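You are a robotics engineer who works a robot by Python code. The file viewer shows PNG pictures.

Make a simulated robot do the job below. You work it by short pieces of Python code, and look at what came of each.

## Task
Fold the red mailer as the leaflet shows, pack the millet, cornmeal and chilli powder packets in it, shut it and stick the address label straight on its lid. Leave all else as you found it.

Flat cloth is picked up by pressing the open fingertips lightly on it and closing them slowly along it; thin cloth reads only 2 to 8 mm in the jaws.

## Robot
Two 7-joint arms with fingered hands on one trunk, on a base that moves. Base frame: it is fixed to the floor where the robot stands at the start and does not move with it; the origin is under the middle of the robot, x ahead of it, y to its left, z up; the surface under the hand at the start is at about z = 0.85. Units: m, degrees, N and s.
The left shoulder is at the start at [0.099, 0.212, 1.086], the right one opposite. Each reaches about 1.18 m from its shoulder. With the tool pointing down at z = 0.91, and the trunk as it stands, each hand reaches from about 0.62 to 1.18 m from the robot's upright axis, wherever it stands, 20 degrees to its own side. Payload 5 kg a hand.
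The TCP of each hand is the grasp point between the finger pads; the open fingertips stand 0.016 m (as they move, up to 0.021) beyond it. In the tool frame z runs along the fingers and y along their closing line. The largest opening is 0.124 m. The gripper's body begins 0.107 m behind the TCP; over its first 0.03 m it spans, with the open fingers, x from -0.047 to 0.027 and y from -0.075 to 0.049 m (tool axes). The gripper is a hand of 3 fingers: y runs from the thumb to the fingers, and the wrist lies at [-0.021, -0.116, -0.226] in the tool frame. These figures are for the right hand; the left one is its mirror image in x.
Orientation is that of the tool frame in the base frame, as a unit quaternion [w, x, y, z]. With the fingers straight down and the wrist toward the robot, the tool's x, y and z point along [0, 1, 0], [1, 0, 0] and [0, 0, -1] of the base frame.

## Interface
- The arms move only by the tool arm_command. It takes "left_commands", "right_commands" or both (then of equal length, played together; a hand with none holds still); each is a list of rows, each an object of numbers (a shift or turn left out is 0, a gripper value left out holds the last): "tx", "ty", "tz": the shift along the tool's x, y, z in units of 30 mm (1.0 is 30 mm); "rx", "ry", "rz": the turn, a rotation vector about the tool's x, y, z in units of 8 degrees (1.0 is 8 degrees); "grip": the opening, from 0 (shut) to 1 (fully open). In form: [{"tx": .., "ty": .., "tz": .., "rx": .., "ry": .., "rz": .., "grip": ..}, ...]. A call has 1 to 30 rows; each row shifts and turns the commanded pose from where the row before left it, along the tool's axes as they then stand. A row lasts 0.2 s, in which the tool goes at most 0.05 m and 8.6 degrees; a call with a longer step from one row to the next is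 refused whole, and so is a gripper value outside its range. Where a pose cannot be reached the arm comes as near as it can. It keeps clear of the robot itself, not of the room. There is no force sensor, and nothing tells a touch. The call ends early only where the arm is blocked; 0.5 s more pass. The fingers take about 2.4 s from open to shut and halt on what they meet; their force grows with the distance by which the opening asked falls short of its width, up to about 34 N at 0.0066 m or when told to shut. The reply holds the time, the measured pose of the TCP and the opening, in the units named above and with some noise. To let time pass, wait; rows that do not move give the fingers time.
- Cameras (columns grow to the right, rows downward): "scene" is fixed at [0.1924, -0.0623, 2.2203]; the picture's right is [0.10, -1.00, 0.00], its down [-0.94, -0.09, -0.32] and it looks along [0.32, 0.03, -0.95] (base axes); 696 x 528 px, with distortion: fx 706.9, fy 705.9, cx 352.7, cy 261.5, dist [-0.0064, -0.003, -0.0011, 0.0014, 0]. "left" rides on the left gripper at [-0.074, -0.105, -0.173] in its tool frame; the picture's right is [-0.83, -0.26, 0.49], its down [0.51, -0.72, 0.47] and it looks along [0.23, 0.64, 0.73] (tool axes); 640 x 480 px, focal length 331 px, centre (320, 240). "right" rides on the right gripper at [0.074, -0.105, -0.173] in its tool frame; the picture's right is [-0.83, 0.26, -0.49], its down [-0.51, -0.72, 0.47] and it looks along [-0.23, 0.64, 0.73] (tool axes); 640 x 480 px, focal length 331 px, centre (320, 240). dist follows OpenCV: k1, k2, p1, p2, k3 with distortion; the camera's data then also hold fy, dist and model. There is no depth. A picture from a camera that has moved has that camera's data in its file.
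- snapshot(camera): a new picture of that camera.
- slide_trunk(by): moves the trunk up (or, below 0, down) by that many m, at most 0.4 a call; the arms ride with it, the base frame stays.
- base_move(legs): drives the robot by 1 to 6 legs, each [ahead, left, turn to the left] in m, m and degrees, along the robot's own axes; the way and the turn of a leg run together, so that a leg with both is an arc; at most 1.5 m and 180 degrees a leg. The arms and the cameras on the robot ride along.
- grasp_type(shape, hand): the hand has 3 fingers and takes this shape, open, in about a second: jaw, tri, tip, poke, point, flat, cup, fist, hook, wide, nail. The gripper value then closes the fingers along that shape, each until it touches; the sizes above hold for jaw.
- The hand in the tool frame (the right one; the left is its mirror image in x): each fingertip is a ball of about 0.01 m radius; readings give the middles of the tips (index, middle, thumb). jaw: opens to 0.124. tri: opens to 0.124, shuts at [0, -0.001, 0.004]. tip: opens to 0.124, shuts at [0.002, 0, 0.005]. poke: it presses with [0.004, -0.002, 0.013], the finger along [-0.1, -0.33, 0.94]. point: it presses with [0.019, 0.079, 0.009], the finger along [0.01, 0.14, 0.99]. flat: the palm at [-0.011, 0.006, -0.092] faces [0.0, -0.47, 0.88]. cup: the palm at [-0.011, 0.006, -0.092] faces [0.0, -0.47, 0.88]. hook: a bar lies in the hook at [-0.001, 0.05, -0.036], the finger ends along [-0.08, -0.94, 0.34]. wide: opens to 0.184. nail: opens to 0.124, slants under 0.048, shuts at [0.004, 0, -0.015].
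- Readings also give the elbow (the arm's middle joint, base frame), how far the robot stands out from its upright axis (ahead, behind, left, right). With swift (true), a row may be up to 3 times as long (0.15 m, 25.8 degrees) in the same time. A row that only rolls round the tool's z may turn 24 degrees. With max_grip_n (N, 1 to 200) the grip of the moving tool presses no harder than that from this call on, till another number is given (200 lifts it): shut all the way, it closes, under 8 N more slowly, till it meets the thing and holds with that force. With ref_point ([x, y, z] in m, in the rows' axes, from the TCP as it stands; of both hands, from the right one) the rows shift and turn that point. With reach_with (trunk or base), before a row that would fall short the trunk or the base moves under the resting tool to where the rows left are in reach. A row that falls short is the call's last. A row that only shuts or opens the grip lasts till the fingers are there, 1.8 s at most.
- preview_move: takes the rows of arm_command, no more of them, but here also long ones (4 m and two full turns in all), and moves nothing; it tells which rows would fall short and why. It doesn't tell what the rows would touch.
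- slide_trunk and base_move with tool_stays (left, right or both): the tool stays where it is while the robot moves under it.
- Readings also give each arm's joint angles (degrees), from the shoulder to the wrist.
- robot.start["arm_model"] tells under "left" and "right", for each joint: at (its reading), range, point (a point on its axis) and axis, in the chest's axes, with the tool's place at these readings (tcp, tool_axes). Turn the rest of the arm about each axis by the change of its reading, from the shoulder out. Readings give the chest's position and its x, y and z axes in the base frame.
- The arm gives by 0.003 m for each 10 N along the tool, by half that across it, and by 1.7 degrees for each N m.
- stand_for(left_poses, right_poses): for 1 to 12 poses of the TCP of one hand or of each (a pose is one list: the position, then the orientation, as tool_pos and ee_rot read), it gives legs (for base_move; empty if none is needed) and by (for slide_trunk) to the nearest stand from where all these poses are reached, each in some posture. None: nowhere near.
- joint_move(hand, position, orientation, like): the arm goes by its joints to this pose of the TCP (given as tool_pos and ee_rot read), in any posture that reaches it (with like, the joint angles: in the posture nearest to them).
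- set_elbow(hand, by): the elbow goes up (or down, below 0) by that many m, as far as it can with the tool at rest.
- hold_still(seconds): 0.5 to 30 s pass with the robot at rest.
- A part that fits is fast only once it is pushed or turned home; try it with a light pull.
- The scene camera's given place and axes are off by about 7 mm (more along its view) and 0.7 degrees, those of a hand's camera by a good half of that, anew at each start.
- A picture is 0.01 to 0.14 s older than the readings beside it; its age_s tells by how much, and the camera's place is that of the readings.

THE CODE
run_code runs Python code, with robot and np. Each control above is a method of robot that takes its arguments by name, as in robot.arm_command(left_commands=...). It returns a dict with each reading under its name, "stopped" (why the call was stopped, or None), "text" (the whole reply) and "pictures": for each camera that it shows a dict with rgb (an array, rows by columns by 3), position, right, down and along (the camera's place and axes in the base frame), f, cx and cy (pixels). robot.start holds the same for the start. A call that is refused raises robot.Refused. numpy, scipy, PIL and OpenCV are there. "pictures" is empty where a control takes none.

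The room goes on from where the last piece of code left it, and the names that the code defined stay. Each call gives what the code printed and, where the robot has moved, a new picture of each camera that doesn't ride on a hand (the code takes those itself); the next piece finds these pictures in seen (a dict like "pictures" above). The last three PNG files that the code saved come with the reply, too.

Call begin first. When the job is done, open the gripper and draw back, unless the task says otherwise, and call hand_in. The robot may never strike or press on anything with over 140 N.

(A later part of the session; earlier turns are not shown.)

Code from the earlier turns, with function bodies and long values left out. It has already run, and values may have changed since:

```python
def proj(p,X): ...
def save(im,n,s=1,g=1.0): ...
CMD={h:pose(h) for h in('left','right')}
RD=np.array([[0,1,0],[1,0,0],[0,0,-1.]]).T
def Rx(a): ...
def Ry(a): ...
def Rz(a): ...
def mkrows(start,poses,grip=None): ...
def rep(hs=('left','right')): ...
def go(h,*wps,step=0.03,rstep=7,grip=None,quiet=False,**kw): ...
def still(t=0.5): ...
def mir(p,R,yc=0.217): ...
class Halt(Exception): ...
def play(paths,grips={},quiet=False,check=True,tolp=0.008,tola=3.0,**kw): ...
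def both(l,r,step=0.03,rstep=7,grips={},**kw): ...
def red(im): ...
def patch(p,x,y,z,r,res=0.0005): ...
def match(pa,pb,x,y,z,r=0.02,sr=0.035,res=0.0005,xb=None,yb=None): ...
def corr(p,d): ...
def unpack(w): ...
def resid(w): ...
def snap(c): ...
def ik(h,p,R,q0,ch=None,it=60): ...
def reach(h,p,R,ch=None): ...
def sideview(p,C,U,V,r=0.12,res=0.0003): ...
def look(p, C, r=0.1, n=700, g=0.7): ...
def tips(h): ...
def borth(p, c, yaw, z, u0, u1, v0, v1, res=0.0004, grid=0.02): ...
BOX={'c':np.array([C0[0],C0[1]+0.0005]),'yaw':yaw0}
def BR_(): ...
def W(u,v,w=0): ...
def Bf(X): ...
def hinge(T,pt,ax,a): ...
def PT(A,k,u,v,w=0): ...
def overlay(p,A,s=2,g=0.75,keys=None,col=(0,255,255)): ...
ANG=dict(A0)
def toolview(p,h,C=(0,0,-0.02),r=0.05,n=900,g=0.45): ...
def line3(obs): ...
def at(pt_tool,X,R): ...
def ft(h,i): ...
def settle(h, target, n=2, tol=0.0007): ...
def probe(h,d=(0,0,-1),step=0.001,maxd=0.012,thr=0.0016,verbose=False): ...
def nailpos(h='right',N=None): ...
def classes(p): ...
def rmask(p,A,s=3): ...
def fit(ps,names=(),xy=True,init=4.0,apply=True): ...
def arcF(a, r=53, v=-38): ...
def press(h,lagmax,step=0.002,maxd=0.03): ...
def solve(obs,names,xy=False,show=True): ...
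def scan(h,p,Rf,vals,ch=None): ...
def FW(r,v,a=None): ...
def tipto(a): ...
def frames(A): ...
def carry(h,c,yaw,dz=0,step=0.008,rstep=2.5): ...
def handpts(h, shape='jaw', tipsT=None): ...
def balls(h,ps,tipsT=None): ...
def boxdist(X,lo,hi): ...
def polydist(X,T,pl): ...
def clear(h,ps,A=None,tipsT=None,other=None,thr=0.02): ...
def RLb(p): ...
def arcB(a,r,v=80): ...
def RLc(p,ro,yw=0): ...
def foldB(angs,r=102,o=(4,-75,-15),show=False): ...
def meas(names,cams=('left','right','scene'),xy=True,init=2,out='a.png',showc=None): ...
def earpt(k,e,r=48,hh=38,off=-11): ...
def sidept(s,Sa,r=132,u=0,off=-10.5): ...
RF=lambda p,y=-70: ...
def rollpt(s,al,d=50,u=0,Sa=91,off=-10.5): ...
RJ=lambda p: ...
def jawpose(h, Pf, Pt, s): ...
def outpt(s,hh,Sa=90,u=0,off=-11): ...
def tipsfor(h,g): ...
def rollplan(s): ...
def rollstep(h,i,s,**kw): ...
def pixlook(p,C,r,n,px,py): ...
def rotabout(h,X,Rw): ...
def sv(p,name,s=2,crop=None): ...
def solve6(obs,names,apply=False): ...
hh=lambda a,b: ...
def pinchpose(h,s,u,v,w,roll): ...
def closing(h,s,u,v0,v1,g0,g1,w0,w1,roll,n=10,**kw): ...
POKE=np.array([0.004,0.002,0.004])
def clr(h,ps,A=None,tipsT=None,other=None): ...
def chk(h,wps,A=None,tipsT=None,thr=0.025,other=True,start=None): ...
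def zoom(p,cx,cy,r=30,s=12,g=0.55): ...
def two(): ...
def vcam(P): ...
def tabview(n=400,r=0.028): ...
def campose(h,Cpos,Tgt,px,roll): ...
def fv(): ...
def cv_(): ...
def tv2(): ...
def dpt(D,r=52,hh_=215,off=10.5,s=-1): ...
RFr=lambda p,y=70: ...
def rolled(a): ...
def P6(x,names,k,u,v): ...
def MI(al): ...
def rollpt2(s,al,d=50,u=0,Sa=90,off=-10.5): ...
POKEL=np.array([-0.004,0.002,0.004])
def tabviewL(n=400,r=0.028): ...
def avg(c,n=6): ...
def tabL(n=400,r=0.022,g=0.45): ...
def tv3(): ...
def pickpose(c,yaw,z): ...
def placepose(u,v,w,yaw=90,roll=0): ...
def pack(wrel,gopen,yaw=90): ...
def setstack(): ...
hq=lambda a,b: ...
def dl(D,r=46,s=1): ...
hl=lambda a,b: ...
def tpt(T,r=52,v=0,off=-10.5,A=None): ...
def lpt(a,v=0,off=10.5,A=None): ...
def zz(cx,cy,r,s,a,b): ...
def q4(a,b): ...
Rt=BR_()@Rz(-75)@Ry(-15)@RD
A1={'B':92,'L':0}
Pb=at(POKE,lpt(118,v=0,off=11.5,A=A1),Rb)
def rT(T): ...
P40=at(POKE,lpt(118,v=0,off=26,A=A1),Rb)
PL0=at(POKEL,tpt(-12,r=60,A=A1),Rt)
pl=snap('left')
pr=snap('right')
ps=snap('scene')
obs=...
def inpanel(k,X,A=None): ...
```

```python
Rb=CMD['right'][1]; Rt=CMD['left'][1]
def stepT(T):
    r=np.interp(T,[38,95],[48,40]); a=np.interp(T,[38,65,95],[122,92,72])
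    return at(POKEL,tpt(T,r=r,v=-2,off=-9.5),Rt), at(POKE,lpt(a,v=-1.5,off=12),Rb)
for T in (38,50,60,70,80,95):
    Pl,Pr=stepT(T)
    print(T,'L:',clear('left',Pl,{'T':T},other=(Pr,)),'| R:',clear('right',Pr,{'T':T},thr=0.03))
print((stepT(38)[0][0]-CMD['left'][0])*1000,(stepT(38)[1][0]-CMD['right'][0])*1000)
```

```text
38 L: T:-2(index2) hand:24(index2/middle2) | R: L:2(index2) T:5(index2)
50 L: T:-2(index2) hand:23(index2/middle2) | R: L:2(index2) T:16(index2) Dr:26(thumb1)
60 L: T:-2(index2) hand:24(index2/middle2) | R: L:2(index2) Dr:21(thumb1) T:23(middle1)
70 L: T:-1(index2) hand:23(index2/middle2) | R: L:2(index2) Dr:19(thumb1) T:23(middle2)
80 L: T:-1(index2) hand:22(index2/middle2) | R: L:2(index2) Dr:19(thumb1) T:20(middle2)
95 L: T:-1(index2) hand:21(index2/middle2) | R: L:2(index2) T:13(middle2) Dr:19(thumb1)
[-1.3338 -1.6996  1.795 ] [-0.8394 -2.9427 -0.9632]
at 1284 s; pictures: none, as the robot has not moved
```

```python
Ts=range(42,69,4)
play({'left':[stepT(T)[0] for T in Ts],'right':[stepT(T)[1] for T in Ts]})
ANG['T']=66
pl=snap('left'); pr=snap('right'); ps=snap('scene')
save(overlay(pl,ANG,2),'l.png'); save(overlay(pr,ANG,2),'r.png'); save(overlay(ps,ANG,4)[500:1300,250:1150],'a.png')
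```

```text
left pos [0.6668 0.3153 1.0882] err [ 0.8 -2.   2.1] ang 0.2 open 0.0 t 1287.0
right pos [0.698  0.3157 1.0255] err [-0.1 -0.4 -0.3] ang 0.2 open 0.0 t 1287.0
at 1287 s; pictures: scene, l.png, r.png, a.png
```

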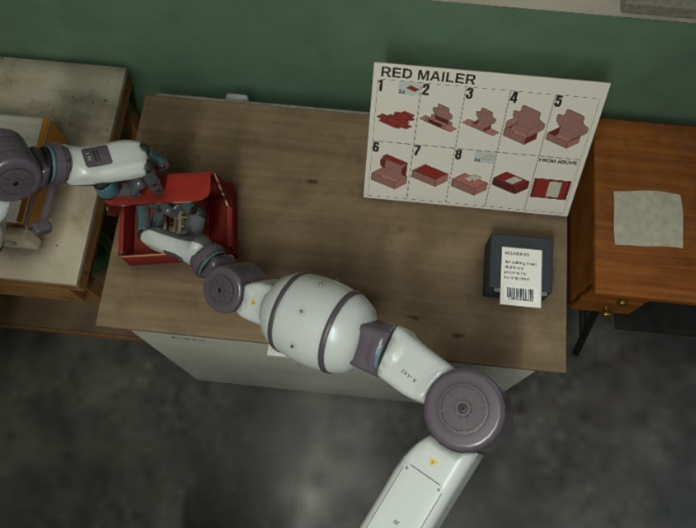

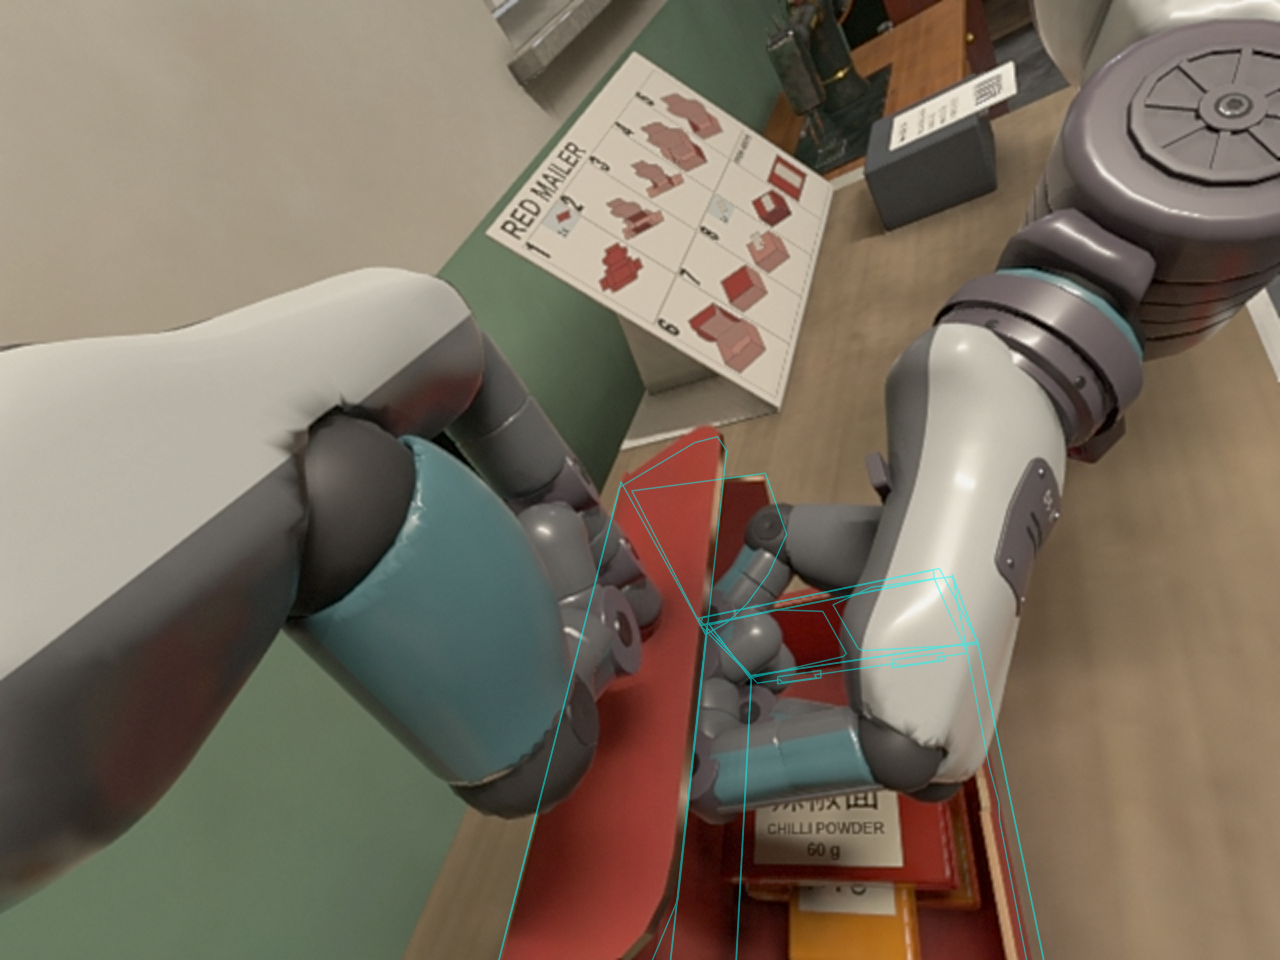

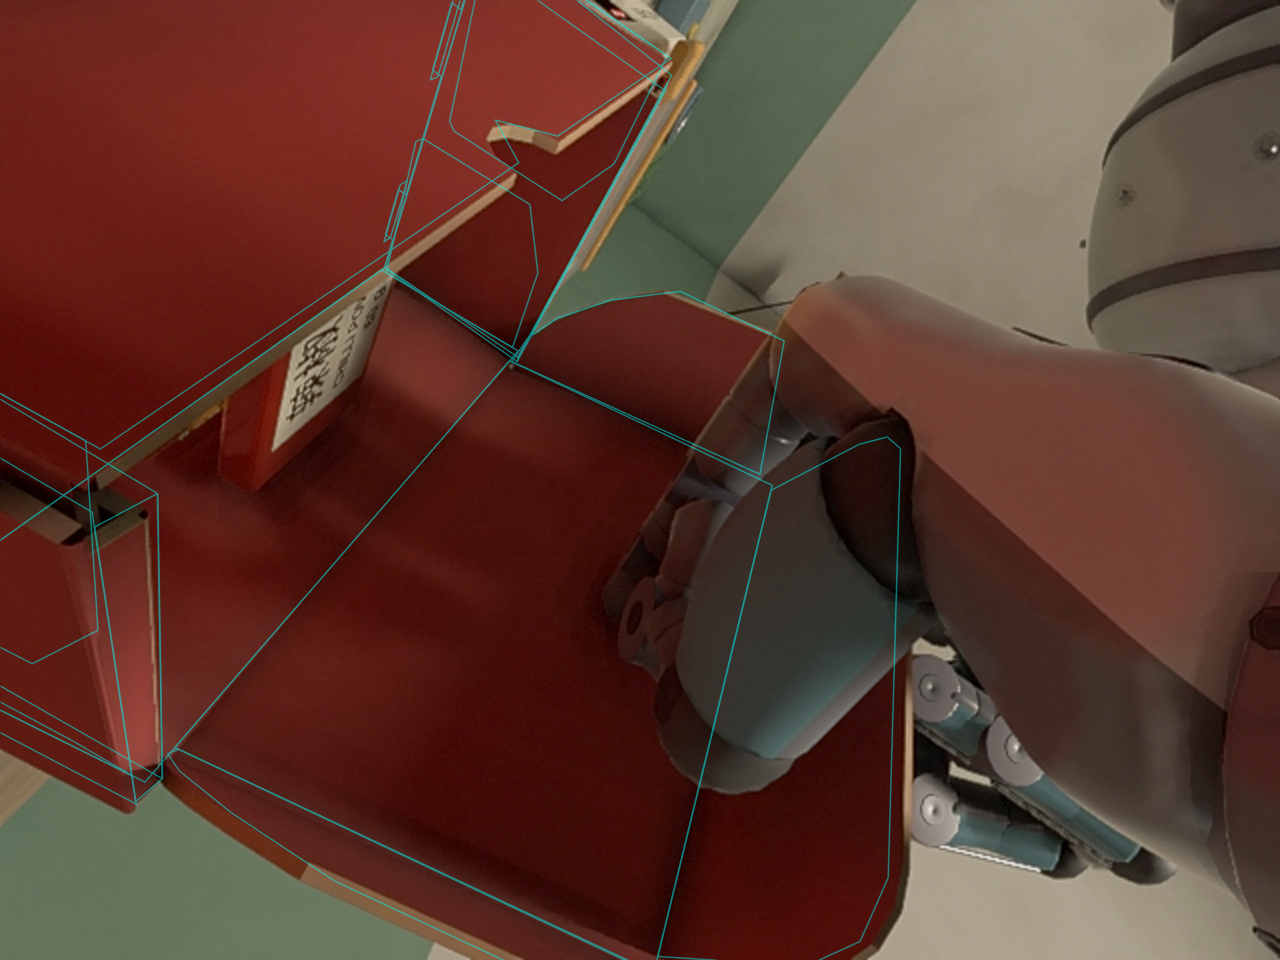

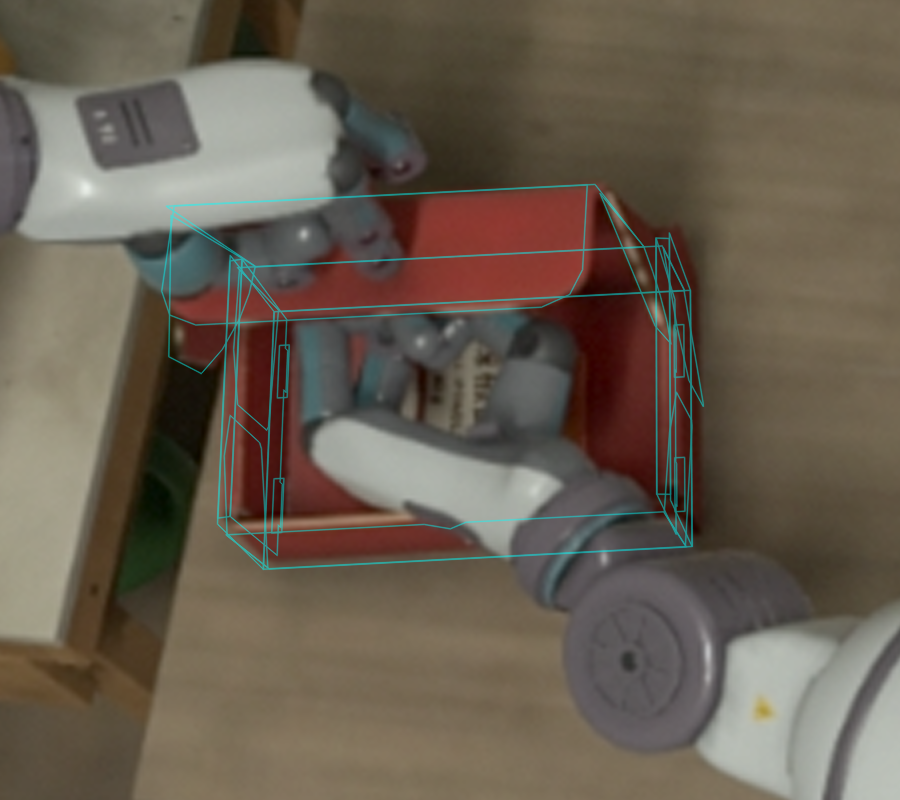

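```python
Ts=list(range(70,97,4))+[97]
play({'left':[stepT(T)[0] for T in Ts],'right':[stepT(T)[1] for T in Ts]})
ANG['T']=94
pl=snap('left'); pr=snap('right'); ps=snap('scene')
save(overlay(pl,ANG,2),'l.png'); save(overlay(pr,ANG,2),'r.png'); save(overlay(ps,ANG,4)[500:1300,250:1150],'a.png')
```

```text
left pos [0.6655 0.3138 1.0662] err [-0.8 -3.5  2.6] ang 0.2 open 0.0 t 1289.1
right pos [0.7028 0.3148 1.0073] err [ 0.8 -1.8  0.4] ang 0.2 open 0.0 t 1289.1
at 1289 s; pictures: scene, l.png, r.png, a.png
```

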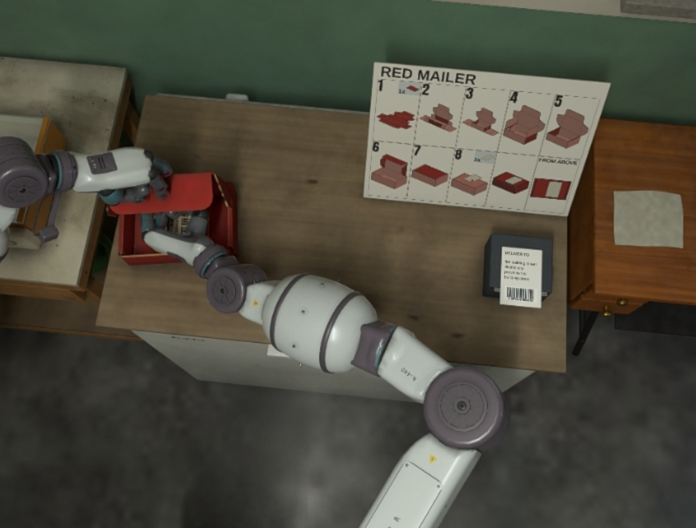

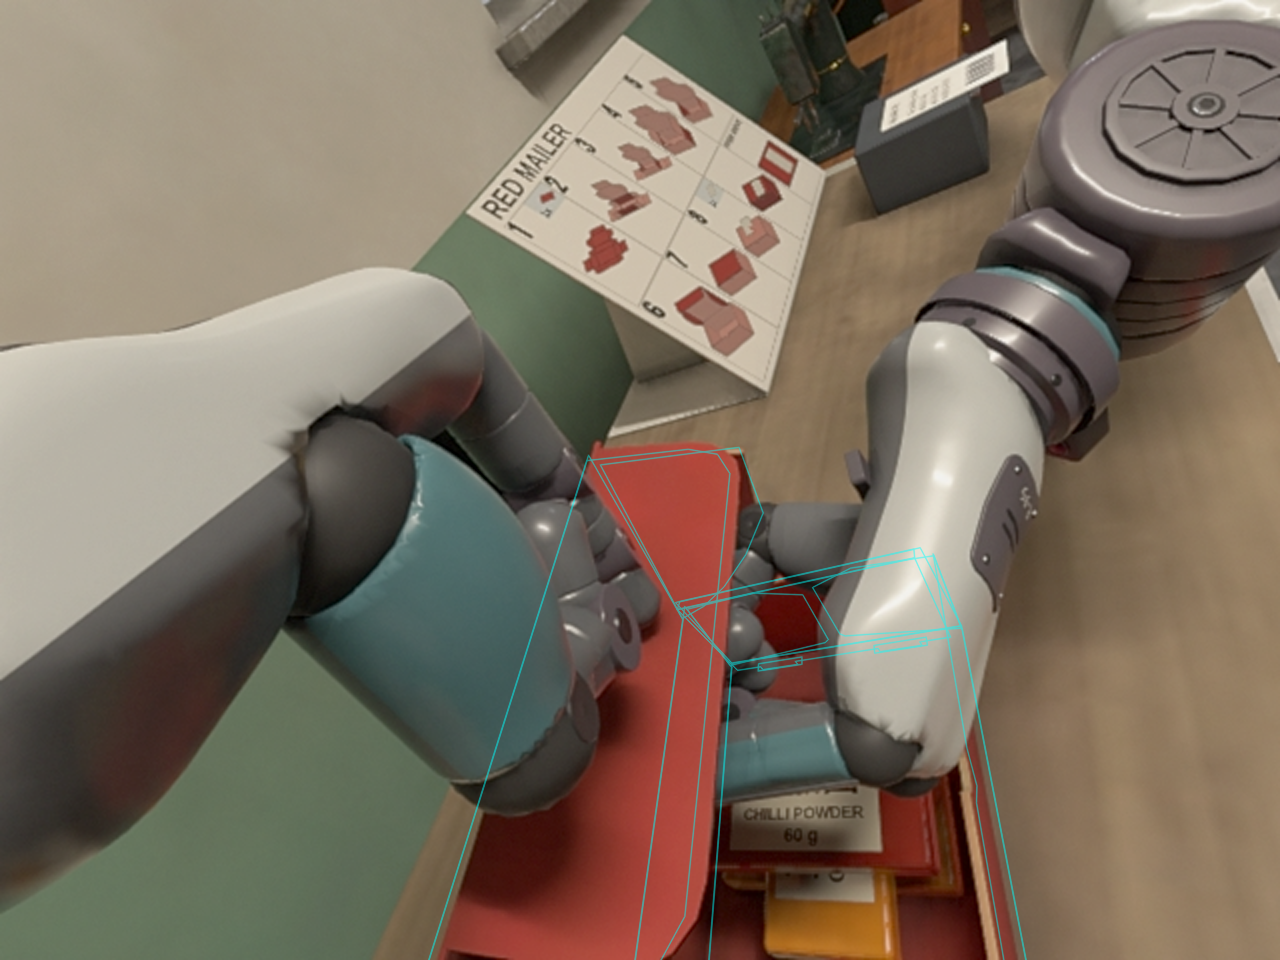

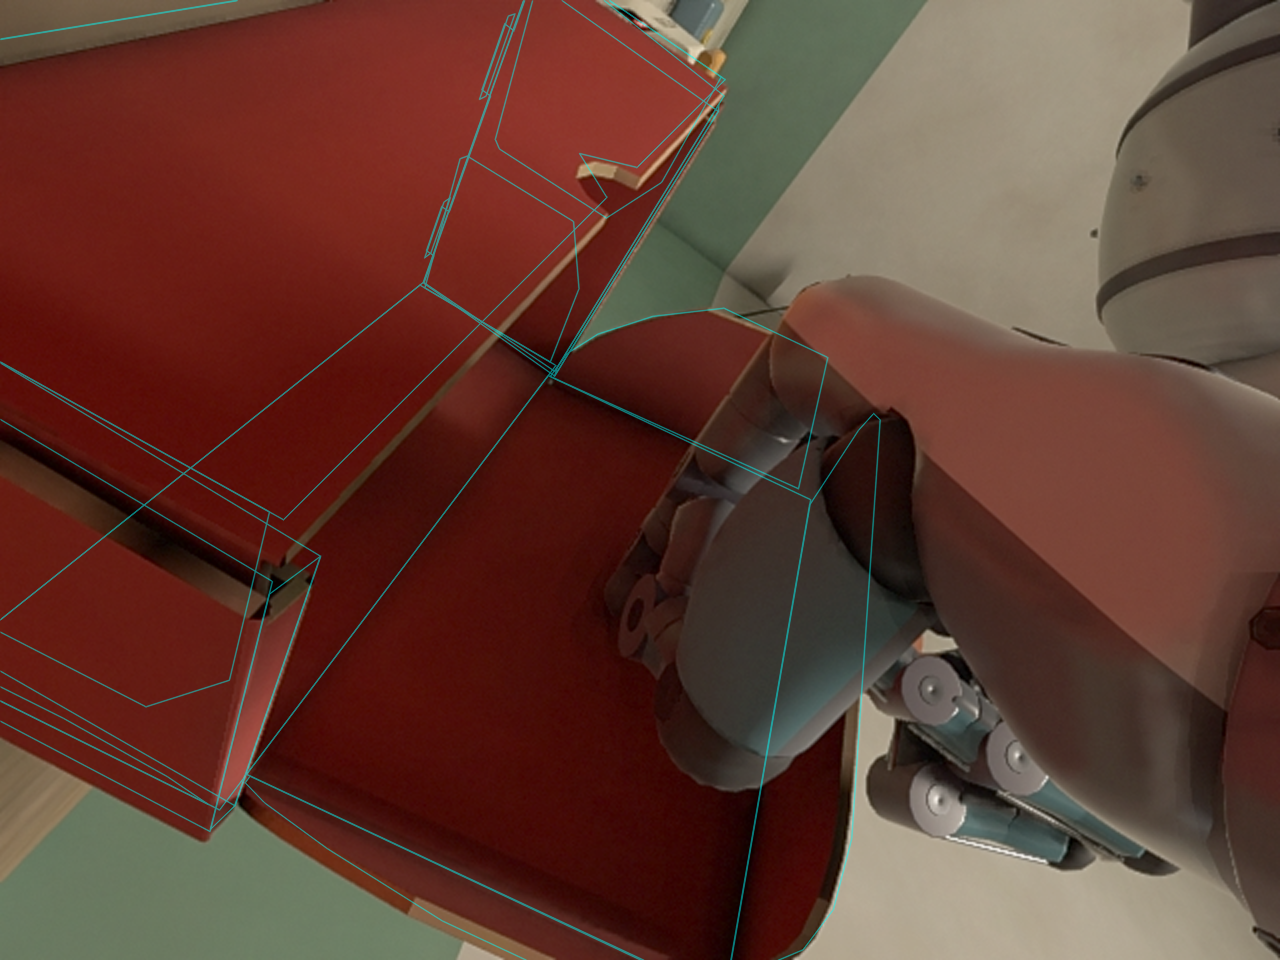

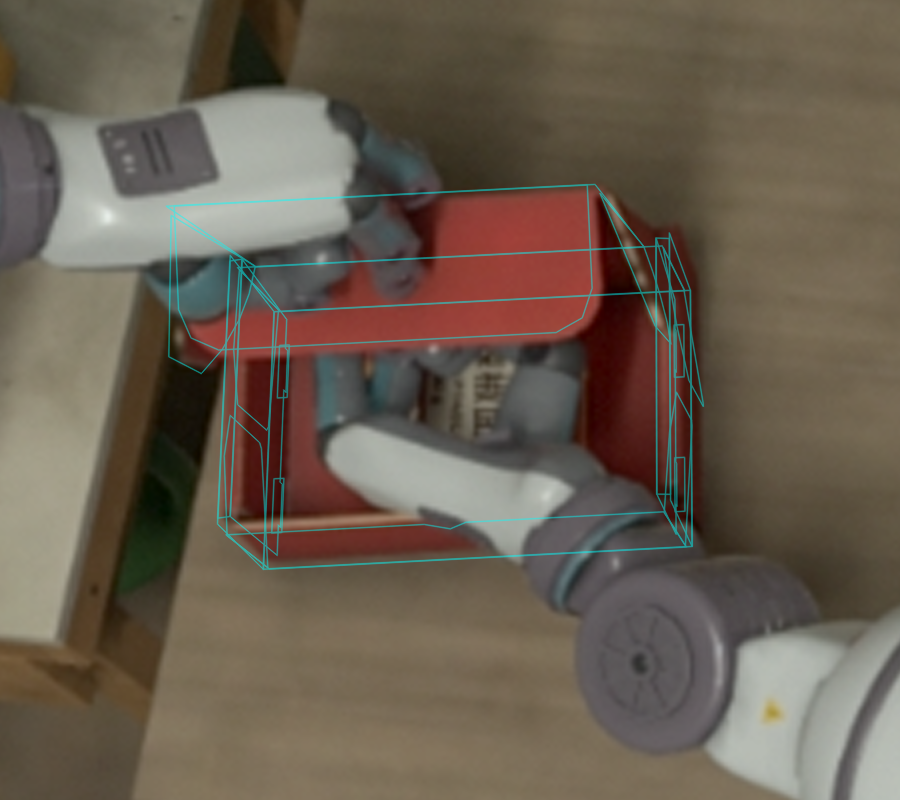

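```python
uhat=BR_()[:,0]
p,R=CMD['left']
go('left',p+[0,0,0.03]+uhat*0.003,p+[0,0,0.075]+uhat*0.02,step=0.008)
p,R=CMD['right']
go('right',p-uhat*0.03+[0,0,0.005],p-uhat*0.15+[0,0,0.01],step=0.02)
ANG['T']=68; ANG['B']=93; ANG['L']=1; BOX['c']=BOX['c']+uhat[:2]*0.005
still(1.0)
pl=snap('left'); pr=snap('right'); ps=snap('scene')
save(overlay(pl,ANG,2),'l.png'); save(overlay(pr,ANG,2),'r.png'); save(overlay(ps,ANG,4)[500:1300,250:1150],'a.png')
```

```text
left pos [0.6867 0.3147 1.1387] err [ 0.6 -5.4  0.1] ang 0.1 open 0.0 t 1291.7
right pos [0.5527 0.2953 1.0157] err [-0.8 -0.5 -1.2] ang 0.2 open 0.0 t 1294.0
at 1295 s; pictures: scene, l.png, r.png, a.png
```

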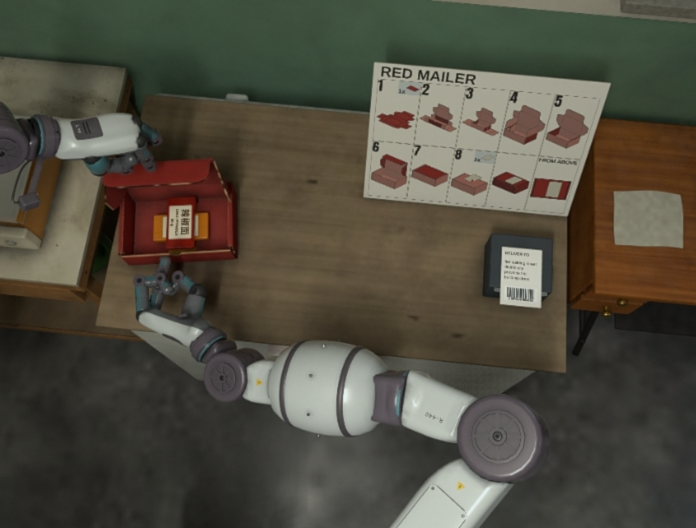

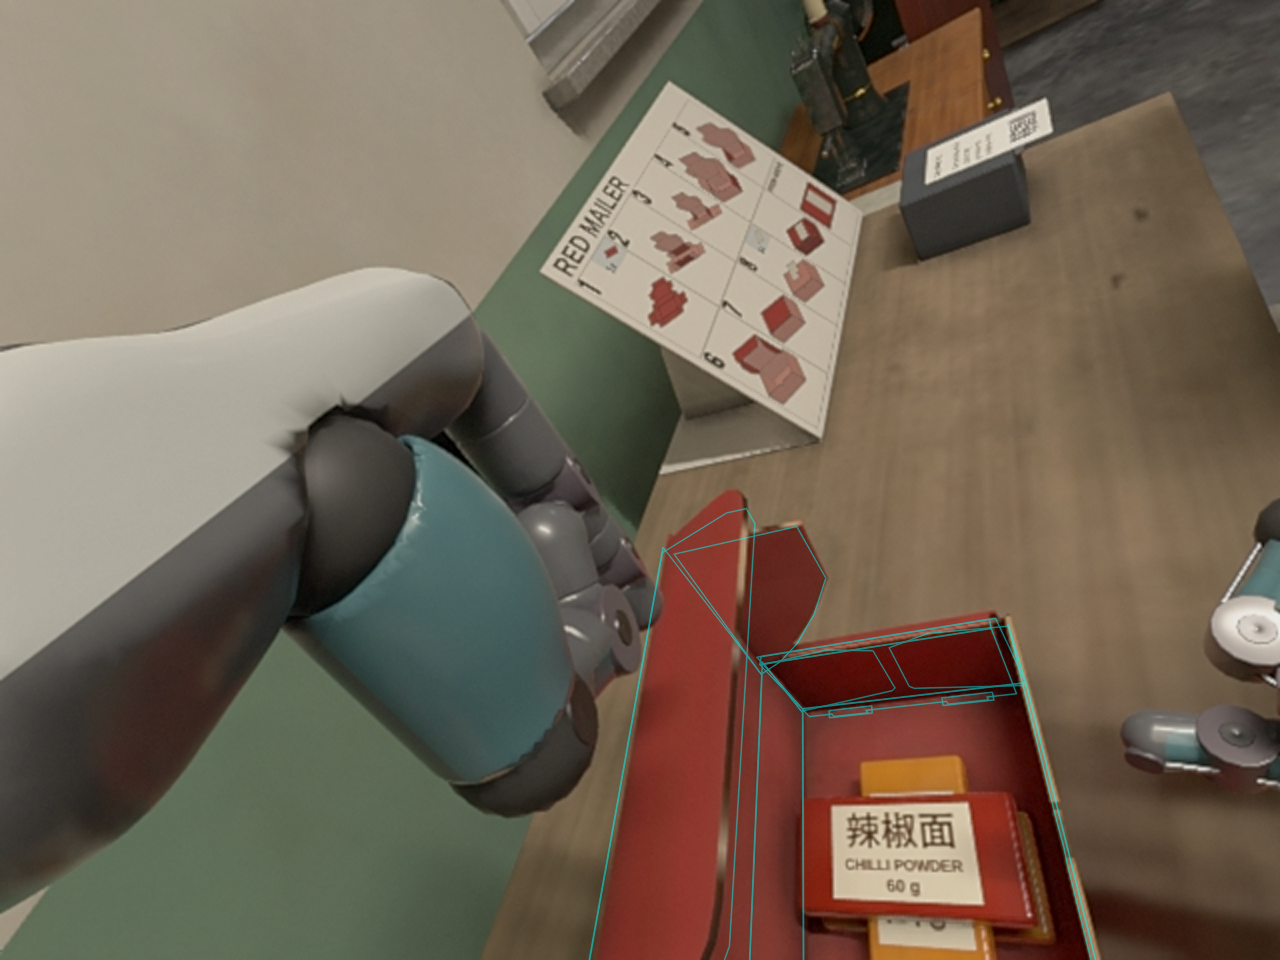

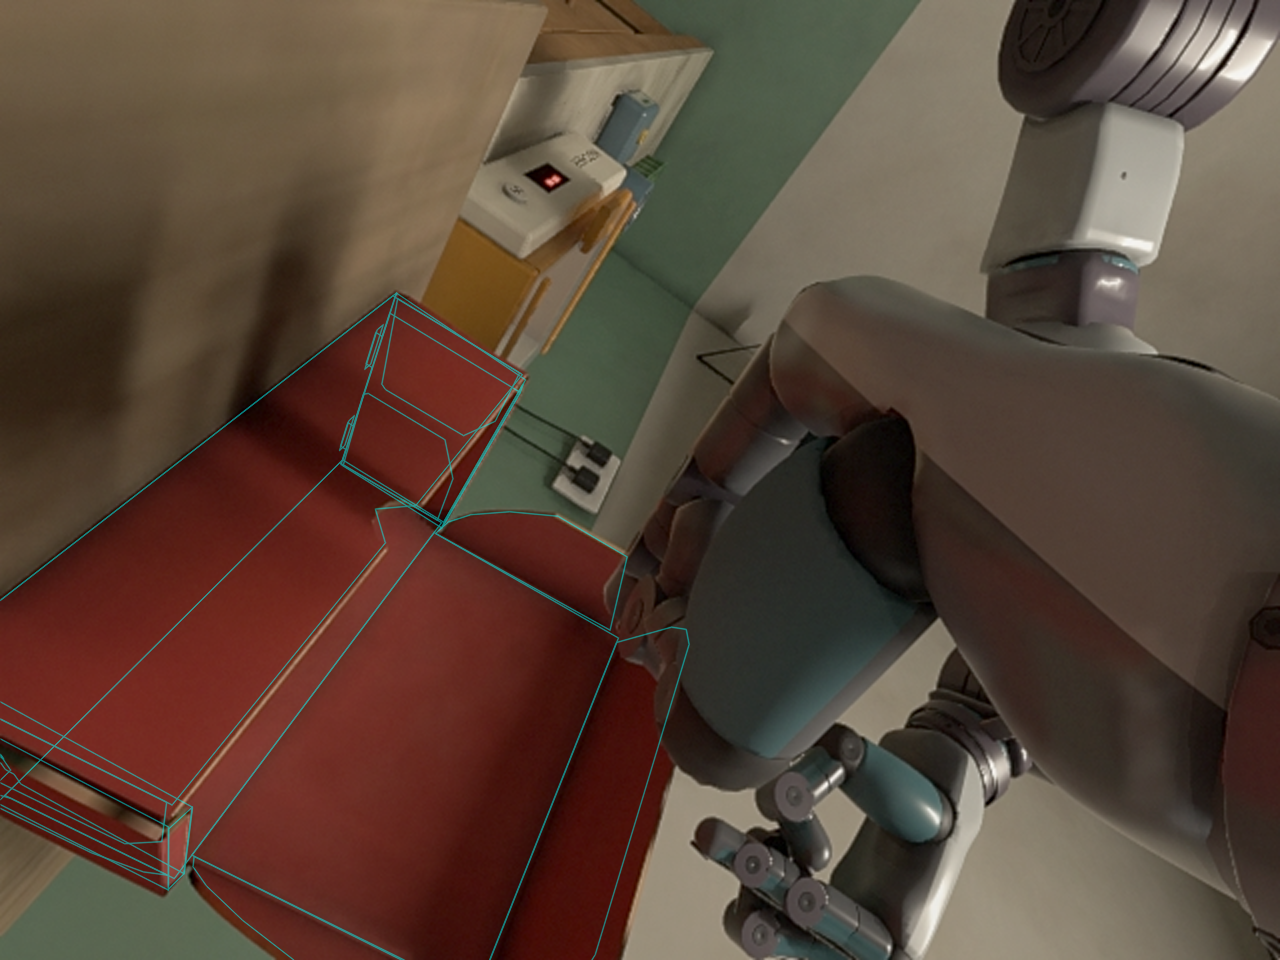

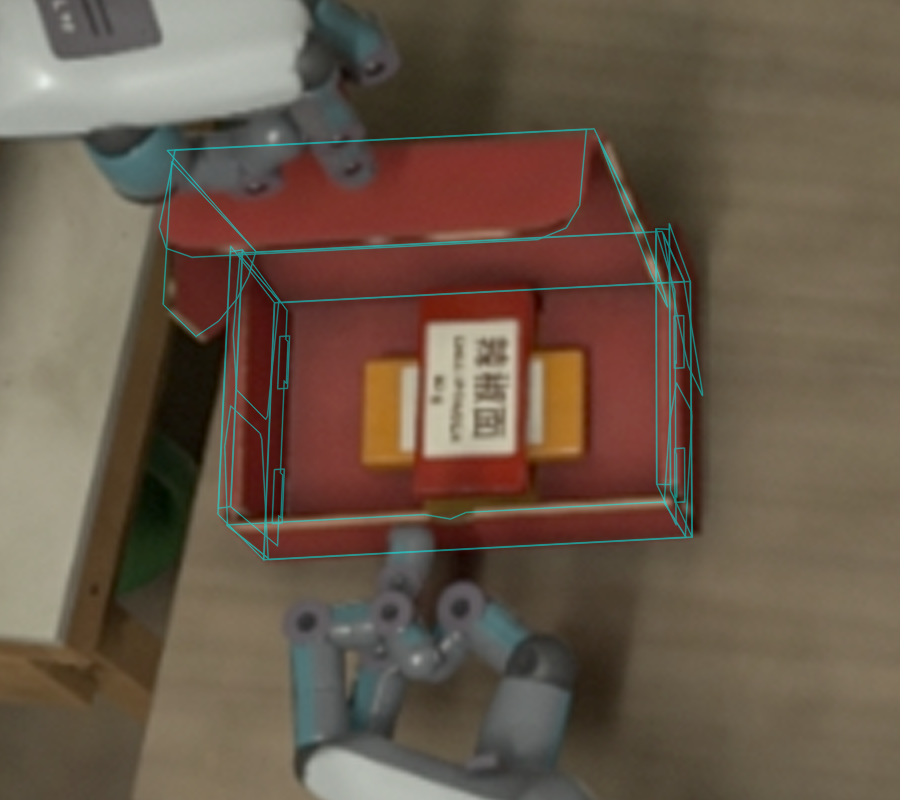

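```python
obs=[(ps,'base',(-70,107.5,-1),q4(268,560)),(ps,'base',(-70,-107.5,-1),q4(700,533)),(ps,'F',(-139.5,104.5,0),q4(232,526)),
(pr,'F',(-139.5,-10,0),hh(386,548)),(pr,'F',(-139.5,104.5,0),hh(527,378)),(pr,'F',(-139.5,-104.5,0),hh(170,820)),(pr,'base',(-70,104.5,-1),hh(394,293)),
(pr,'Dl',(200,159,0),hh(555,515)),(pr,'Dl',(246,159,0),hh(626,555)),(pr,'L',(142,-95.5,0),hh(193,862)),(pr,'L',(142,95.5,0),hh(440,529)),
(pl,'Dr',(246,-159,0),hh(802,522)),(pl,'Dr',(200,-159,0),hh(826,577)),(pl,'L',(273.5,-95.5,0),hh(669,537)),(pl,'T',(330,-89,0),hh(737,490)),(pl,'F',(-139.5,-104.5,0),hh(1007,617)),(pl,'F',(-139.5,-10,0),hh(1057,803)),(pl,'F',(-139.5,10,0),hh(1070,859)),(pl,'base',(69,-100,1),hh(804,710))]
solve(obs,['B','L','T','Dl','Dr','F'],xy=True)
save(overlay(pl,ANG,2),'l.png')
Re=BR_()@Ry(15)@Rx(62)@RD
for nm,R_ in (('Re',Re),('b',BR_()@Rz(55)@Ry(-55)@RD@Rz(-40)),('c',BR_()@Rz(70)@Ry(-45)@RD)):
    P=at(POKE,W(15,-150,135),R_)
    print(nm,reach('right',*P),'wrist',Bf(P[0]+P[1]@np.array([-0.021,-0.116,-0.226])).round(),'cam',Bf(P[0]+P[1]@np.array([0.074,-0.105,-0.173])).round(),clear('right',P,thr=0.04))
    v=vcam(P); print(proj(v,np.array([W(60,-100,74),W(0,-100,74),W(-70,-100,74),W(60,100,74)])).round())
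```

```text
{'B': 92.5, 'L': 3.0, 'T': 57.7, 'Dl': 83.2, 'Dr': 70.8, 'F': 86.7} [0.6719 0.3137] 8.5 res [ 0.3  1.4 -0.6  1.6 -0.1  0.6 -2.4 -0.7 -2.9 -1.9 -3.6 -2.3 -2.7 -0.6  0.1 -0.   0.1  0.1 -1.1 -1.2 -2.6  1.9  0.5  0.2  1.7 -1.3  0.7  2.8 -0.7
  1.4  0.   1.2 -0.7  1.6 -0.6 -1.   0.4  2.8]
Re (array([119.,  42., -76.,  81., 115., -47.,  48.]), np.float64(0.0002), np.float64(49.0)) wrist [ -77. -365.  249.] cam [ -51. -273.  303.] Dr:26(index2)
[[315. 277.]
 [306. 341.]
 [293. 434.]
 [188. 294.]]
b (array([125.,  40., -90.,  71.,  -5.,  55.,  60.]), np.float64(0.0001), np.float64(45.2)) wrist [ -40. -394.  206.] cam [ -98. -337.  133.] Dr:28(index2)
[[259. 345.]
 [224. 290.]
 [174. 212.]
 [248. 262.]]
c (array([ 133.,   40., -104.,   73.,    4.,   46.,   87.]), np.float64(0.0002), np.float64(36.8)) wrist [ -46. -390.  214.] cam [-119. -315.  184.] Dr:28(index2)
[[293. 342.]
 [234. 323.]
 [144. 295.]
 [240. 255.]]
at 1295 s; pictures: l.png
```

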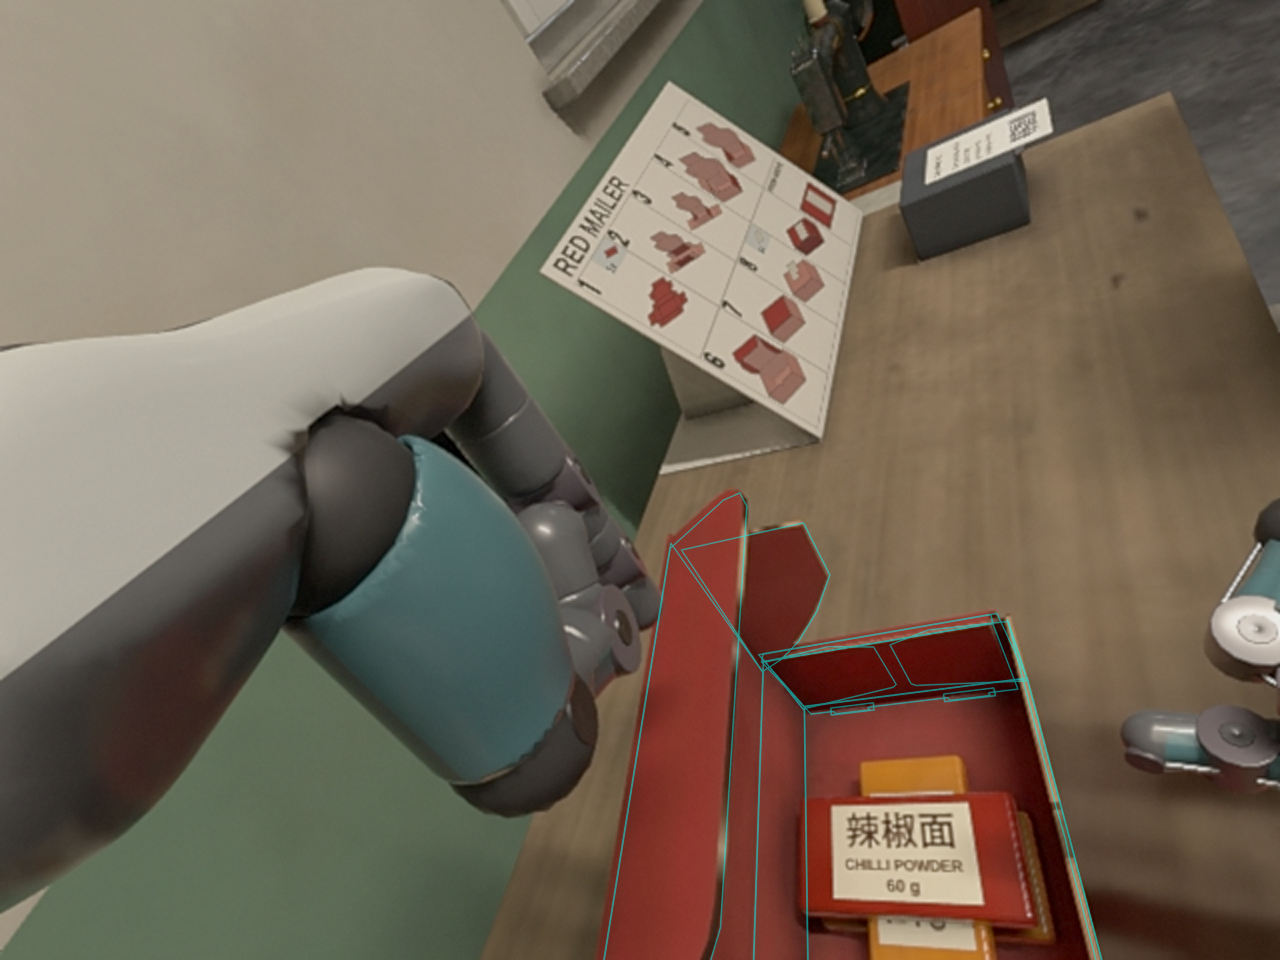

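```python
Rn=BR_()@Rz(55)@Ry(-55)@RD@Rz(-40)
wr=[at(POKE,W(-135,-110,170),CMD['right'][1]),at(POKE,W(-60,-170,160),Rn),at(POKE,W(10,-150,135),Rn)]
c1=chk('right',wr,thr=0.04)
Rt=BR_()@Rz(-80)@Ry(-15)@RD
def lidL(L,a=None,off=-10.5,v=0):
    a=np.interp(L,[3,40,80],[121,113,108]) if a is None else a
    return at(POKEL,lpt(a,v=v,off=off,A={'L':L}),Rt)
wl=[at(POKEL,W(100,0,262),Rt),lidL(-5,a=121)]
c2=chk('left',wl,thr=0.04,other=(wr[-1],))
for L in (3,15,30,45,60,75,87):
    print(L,clear('left',lidL(L),{'L':L},other=(wr[-1],),thr=0.03),'| R:',clear('right',wr[-1],{'L':L},thr=0.03))
print(robot.preview_move(left_commands=mkrows(CMD['left'],wl+[lidL(L) for L in (3,30,60,87)],None))['text'][:200])
```

```text
right path n=31: Dr:26(index2@30) hand:156(middle1/index2@30)
left path n=15: L:16(index2@14) T:17(index2@14) Dl:33(thumb1@14) hand:156(index2/middle1@0)
3 L:-1(index2) T:1(index2) | R: Dr:26(index2)
15 L:-1(index2) T:3(index2) | R: 
30 L:-1(index2) T:7(index2) | R: 
45 L:0(index2) T:11(index2) | R: 
60 L:0(index2) T:13(index2) | R: 
75 L:0(index2) T:15(index2) | R: 
87 L:0(index2) T:15(index2) F:25(index2) stack:29(index2) | R: 
every row is in reach
left fingertips at the last pose, as now bent (base frame): [[0.63, 0.305, 0.946], [0.641, 0.332, 1.003], [0.622, 0.322, 0.997]]
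at 1295 s; pictures: scene
```

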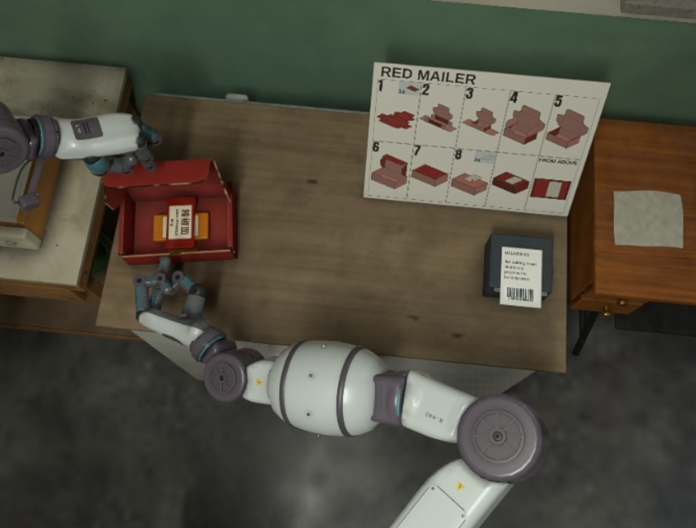

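```python
go('right',*wr); settle('right',wr[-1])
go('left',*wl,step=0.02); settle('left',wl[-1])
pr0=snap('right')
go('left',*[lidL(L) for L in (0,3,6,9,12,15)],step=0.006)
ANG['L']=14
pl=snap('left'); pr=snap('right')
save(overlay(pl,ANG,2),'l.png'); save(overlay(pr,ANG,2),'r.png')
save(np.hstack([look(pr0,W(30,-100,90),0.07,600),look(pr,W(30,-100,90),0.07,600)]),'a.png')
```

```text
right pos [0.7063 0.1616 1.0003] err [-0.3 -0.9 -1.8] ang 0.3 open 0.0 t 1299.0
left pos [0.7561 0.3277 1.0585] err [-0.3 -2.3 -0.2] ang 0.4 open 0.0 t 1303.8
left pos [0.714  0.3237 1.0542] err [-1.5 -0.2 -0.1] ang 0.4 open 0.0 t 1308.7
at 1309 s; pictures: scene, l.png, r.png, a.png
```

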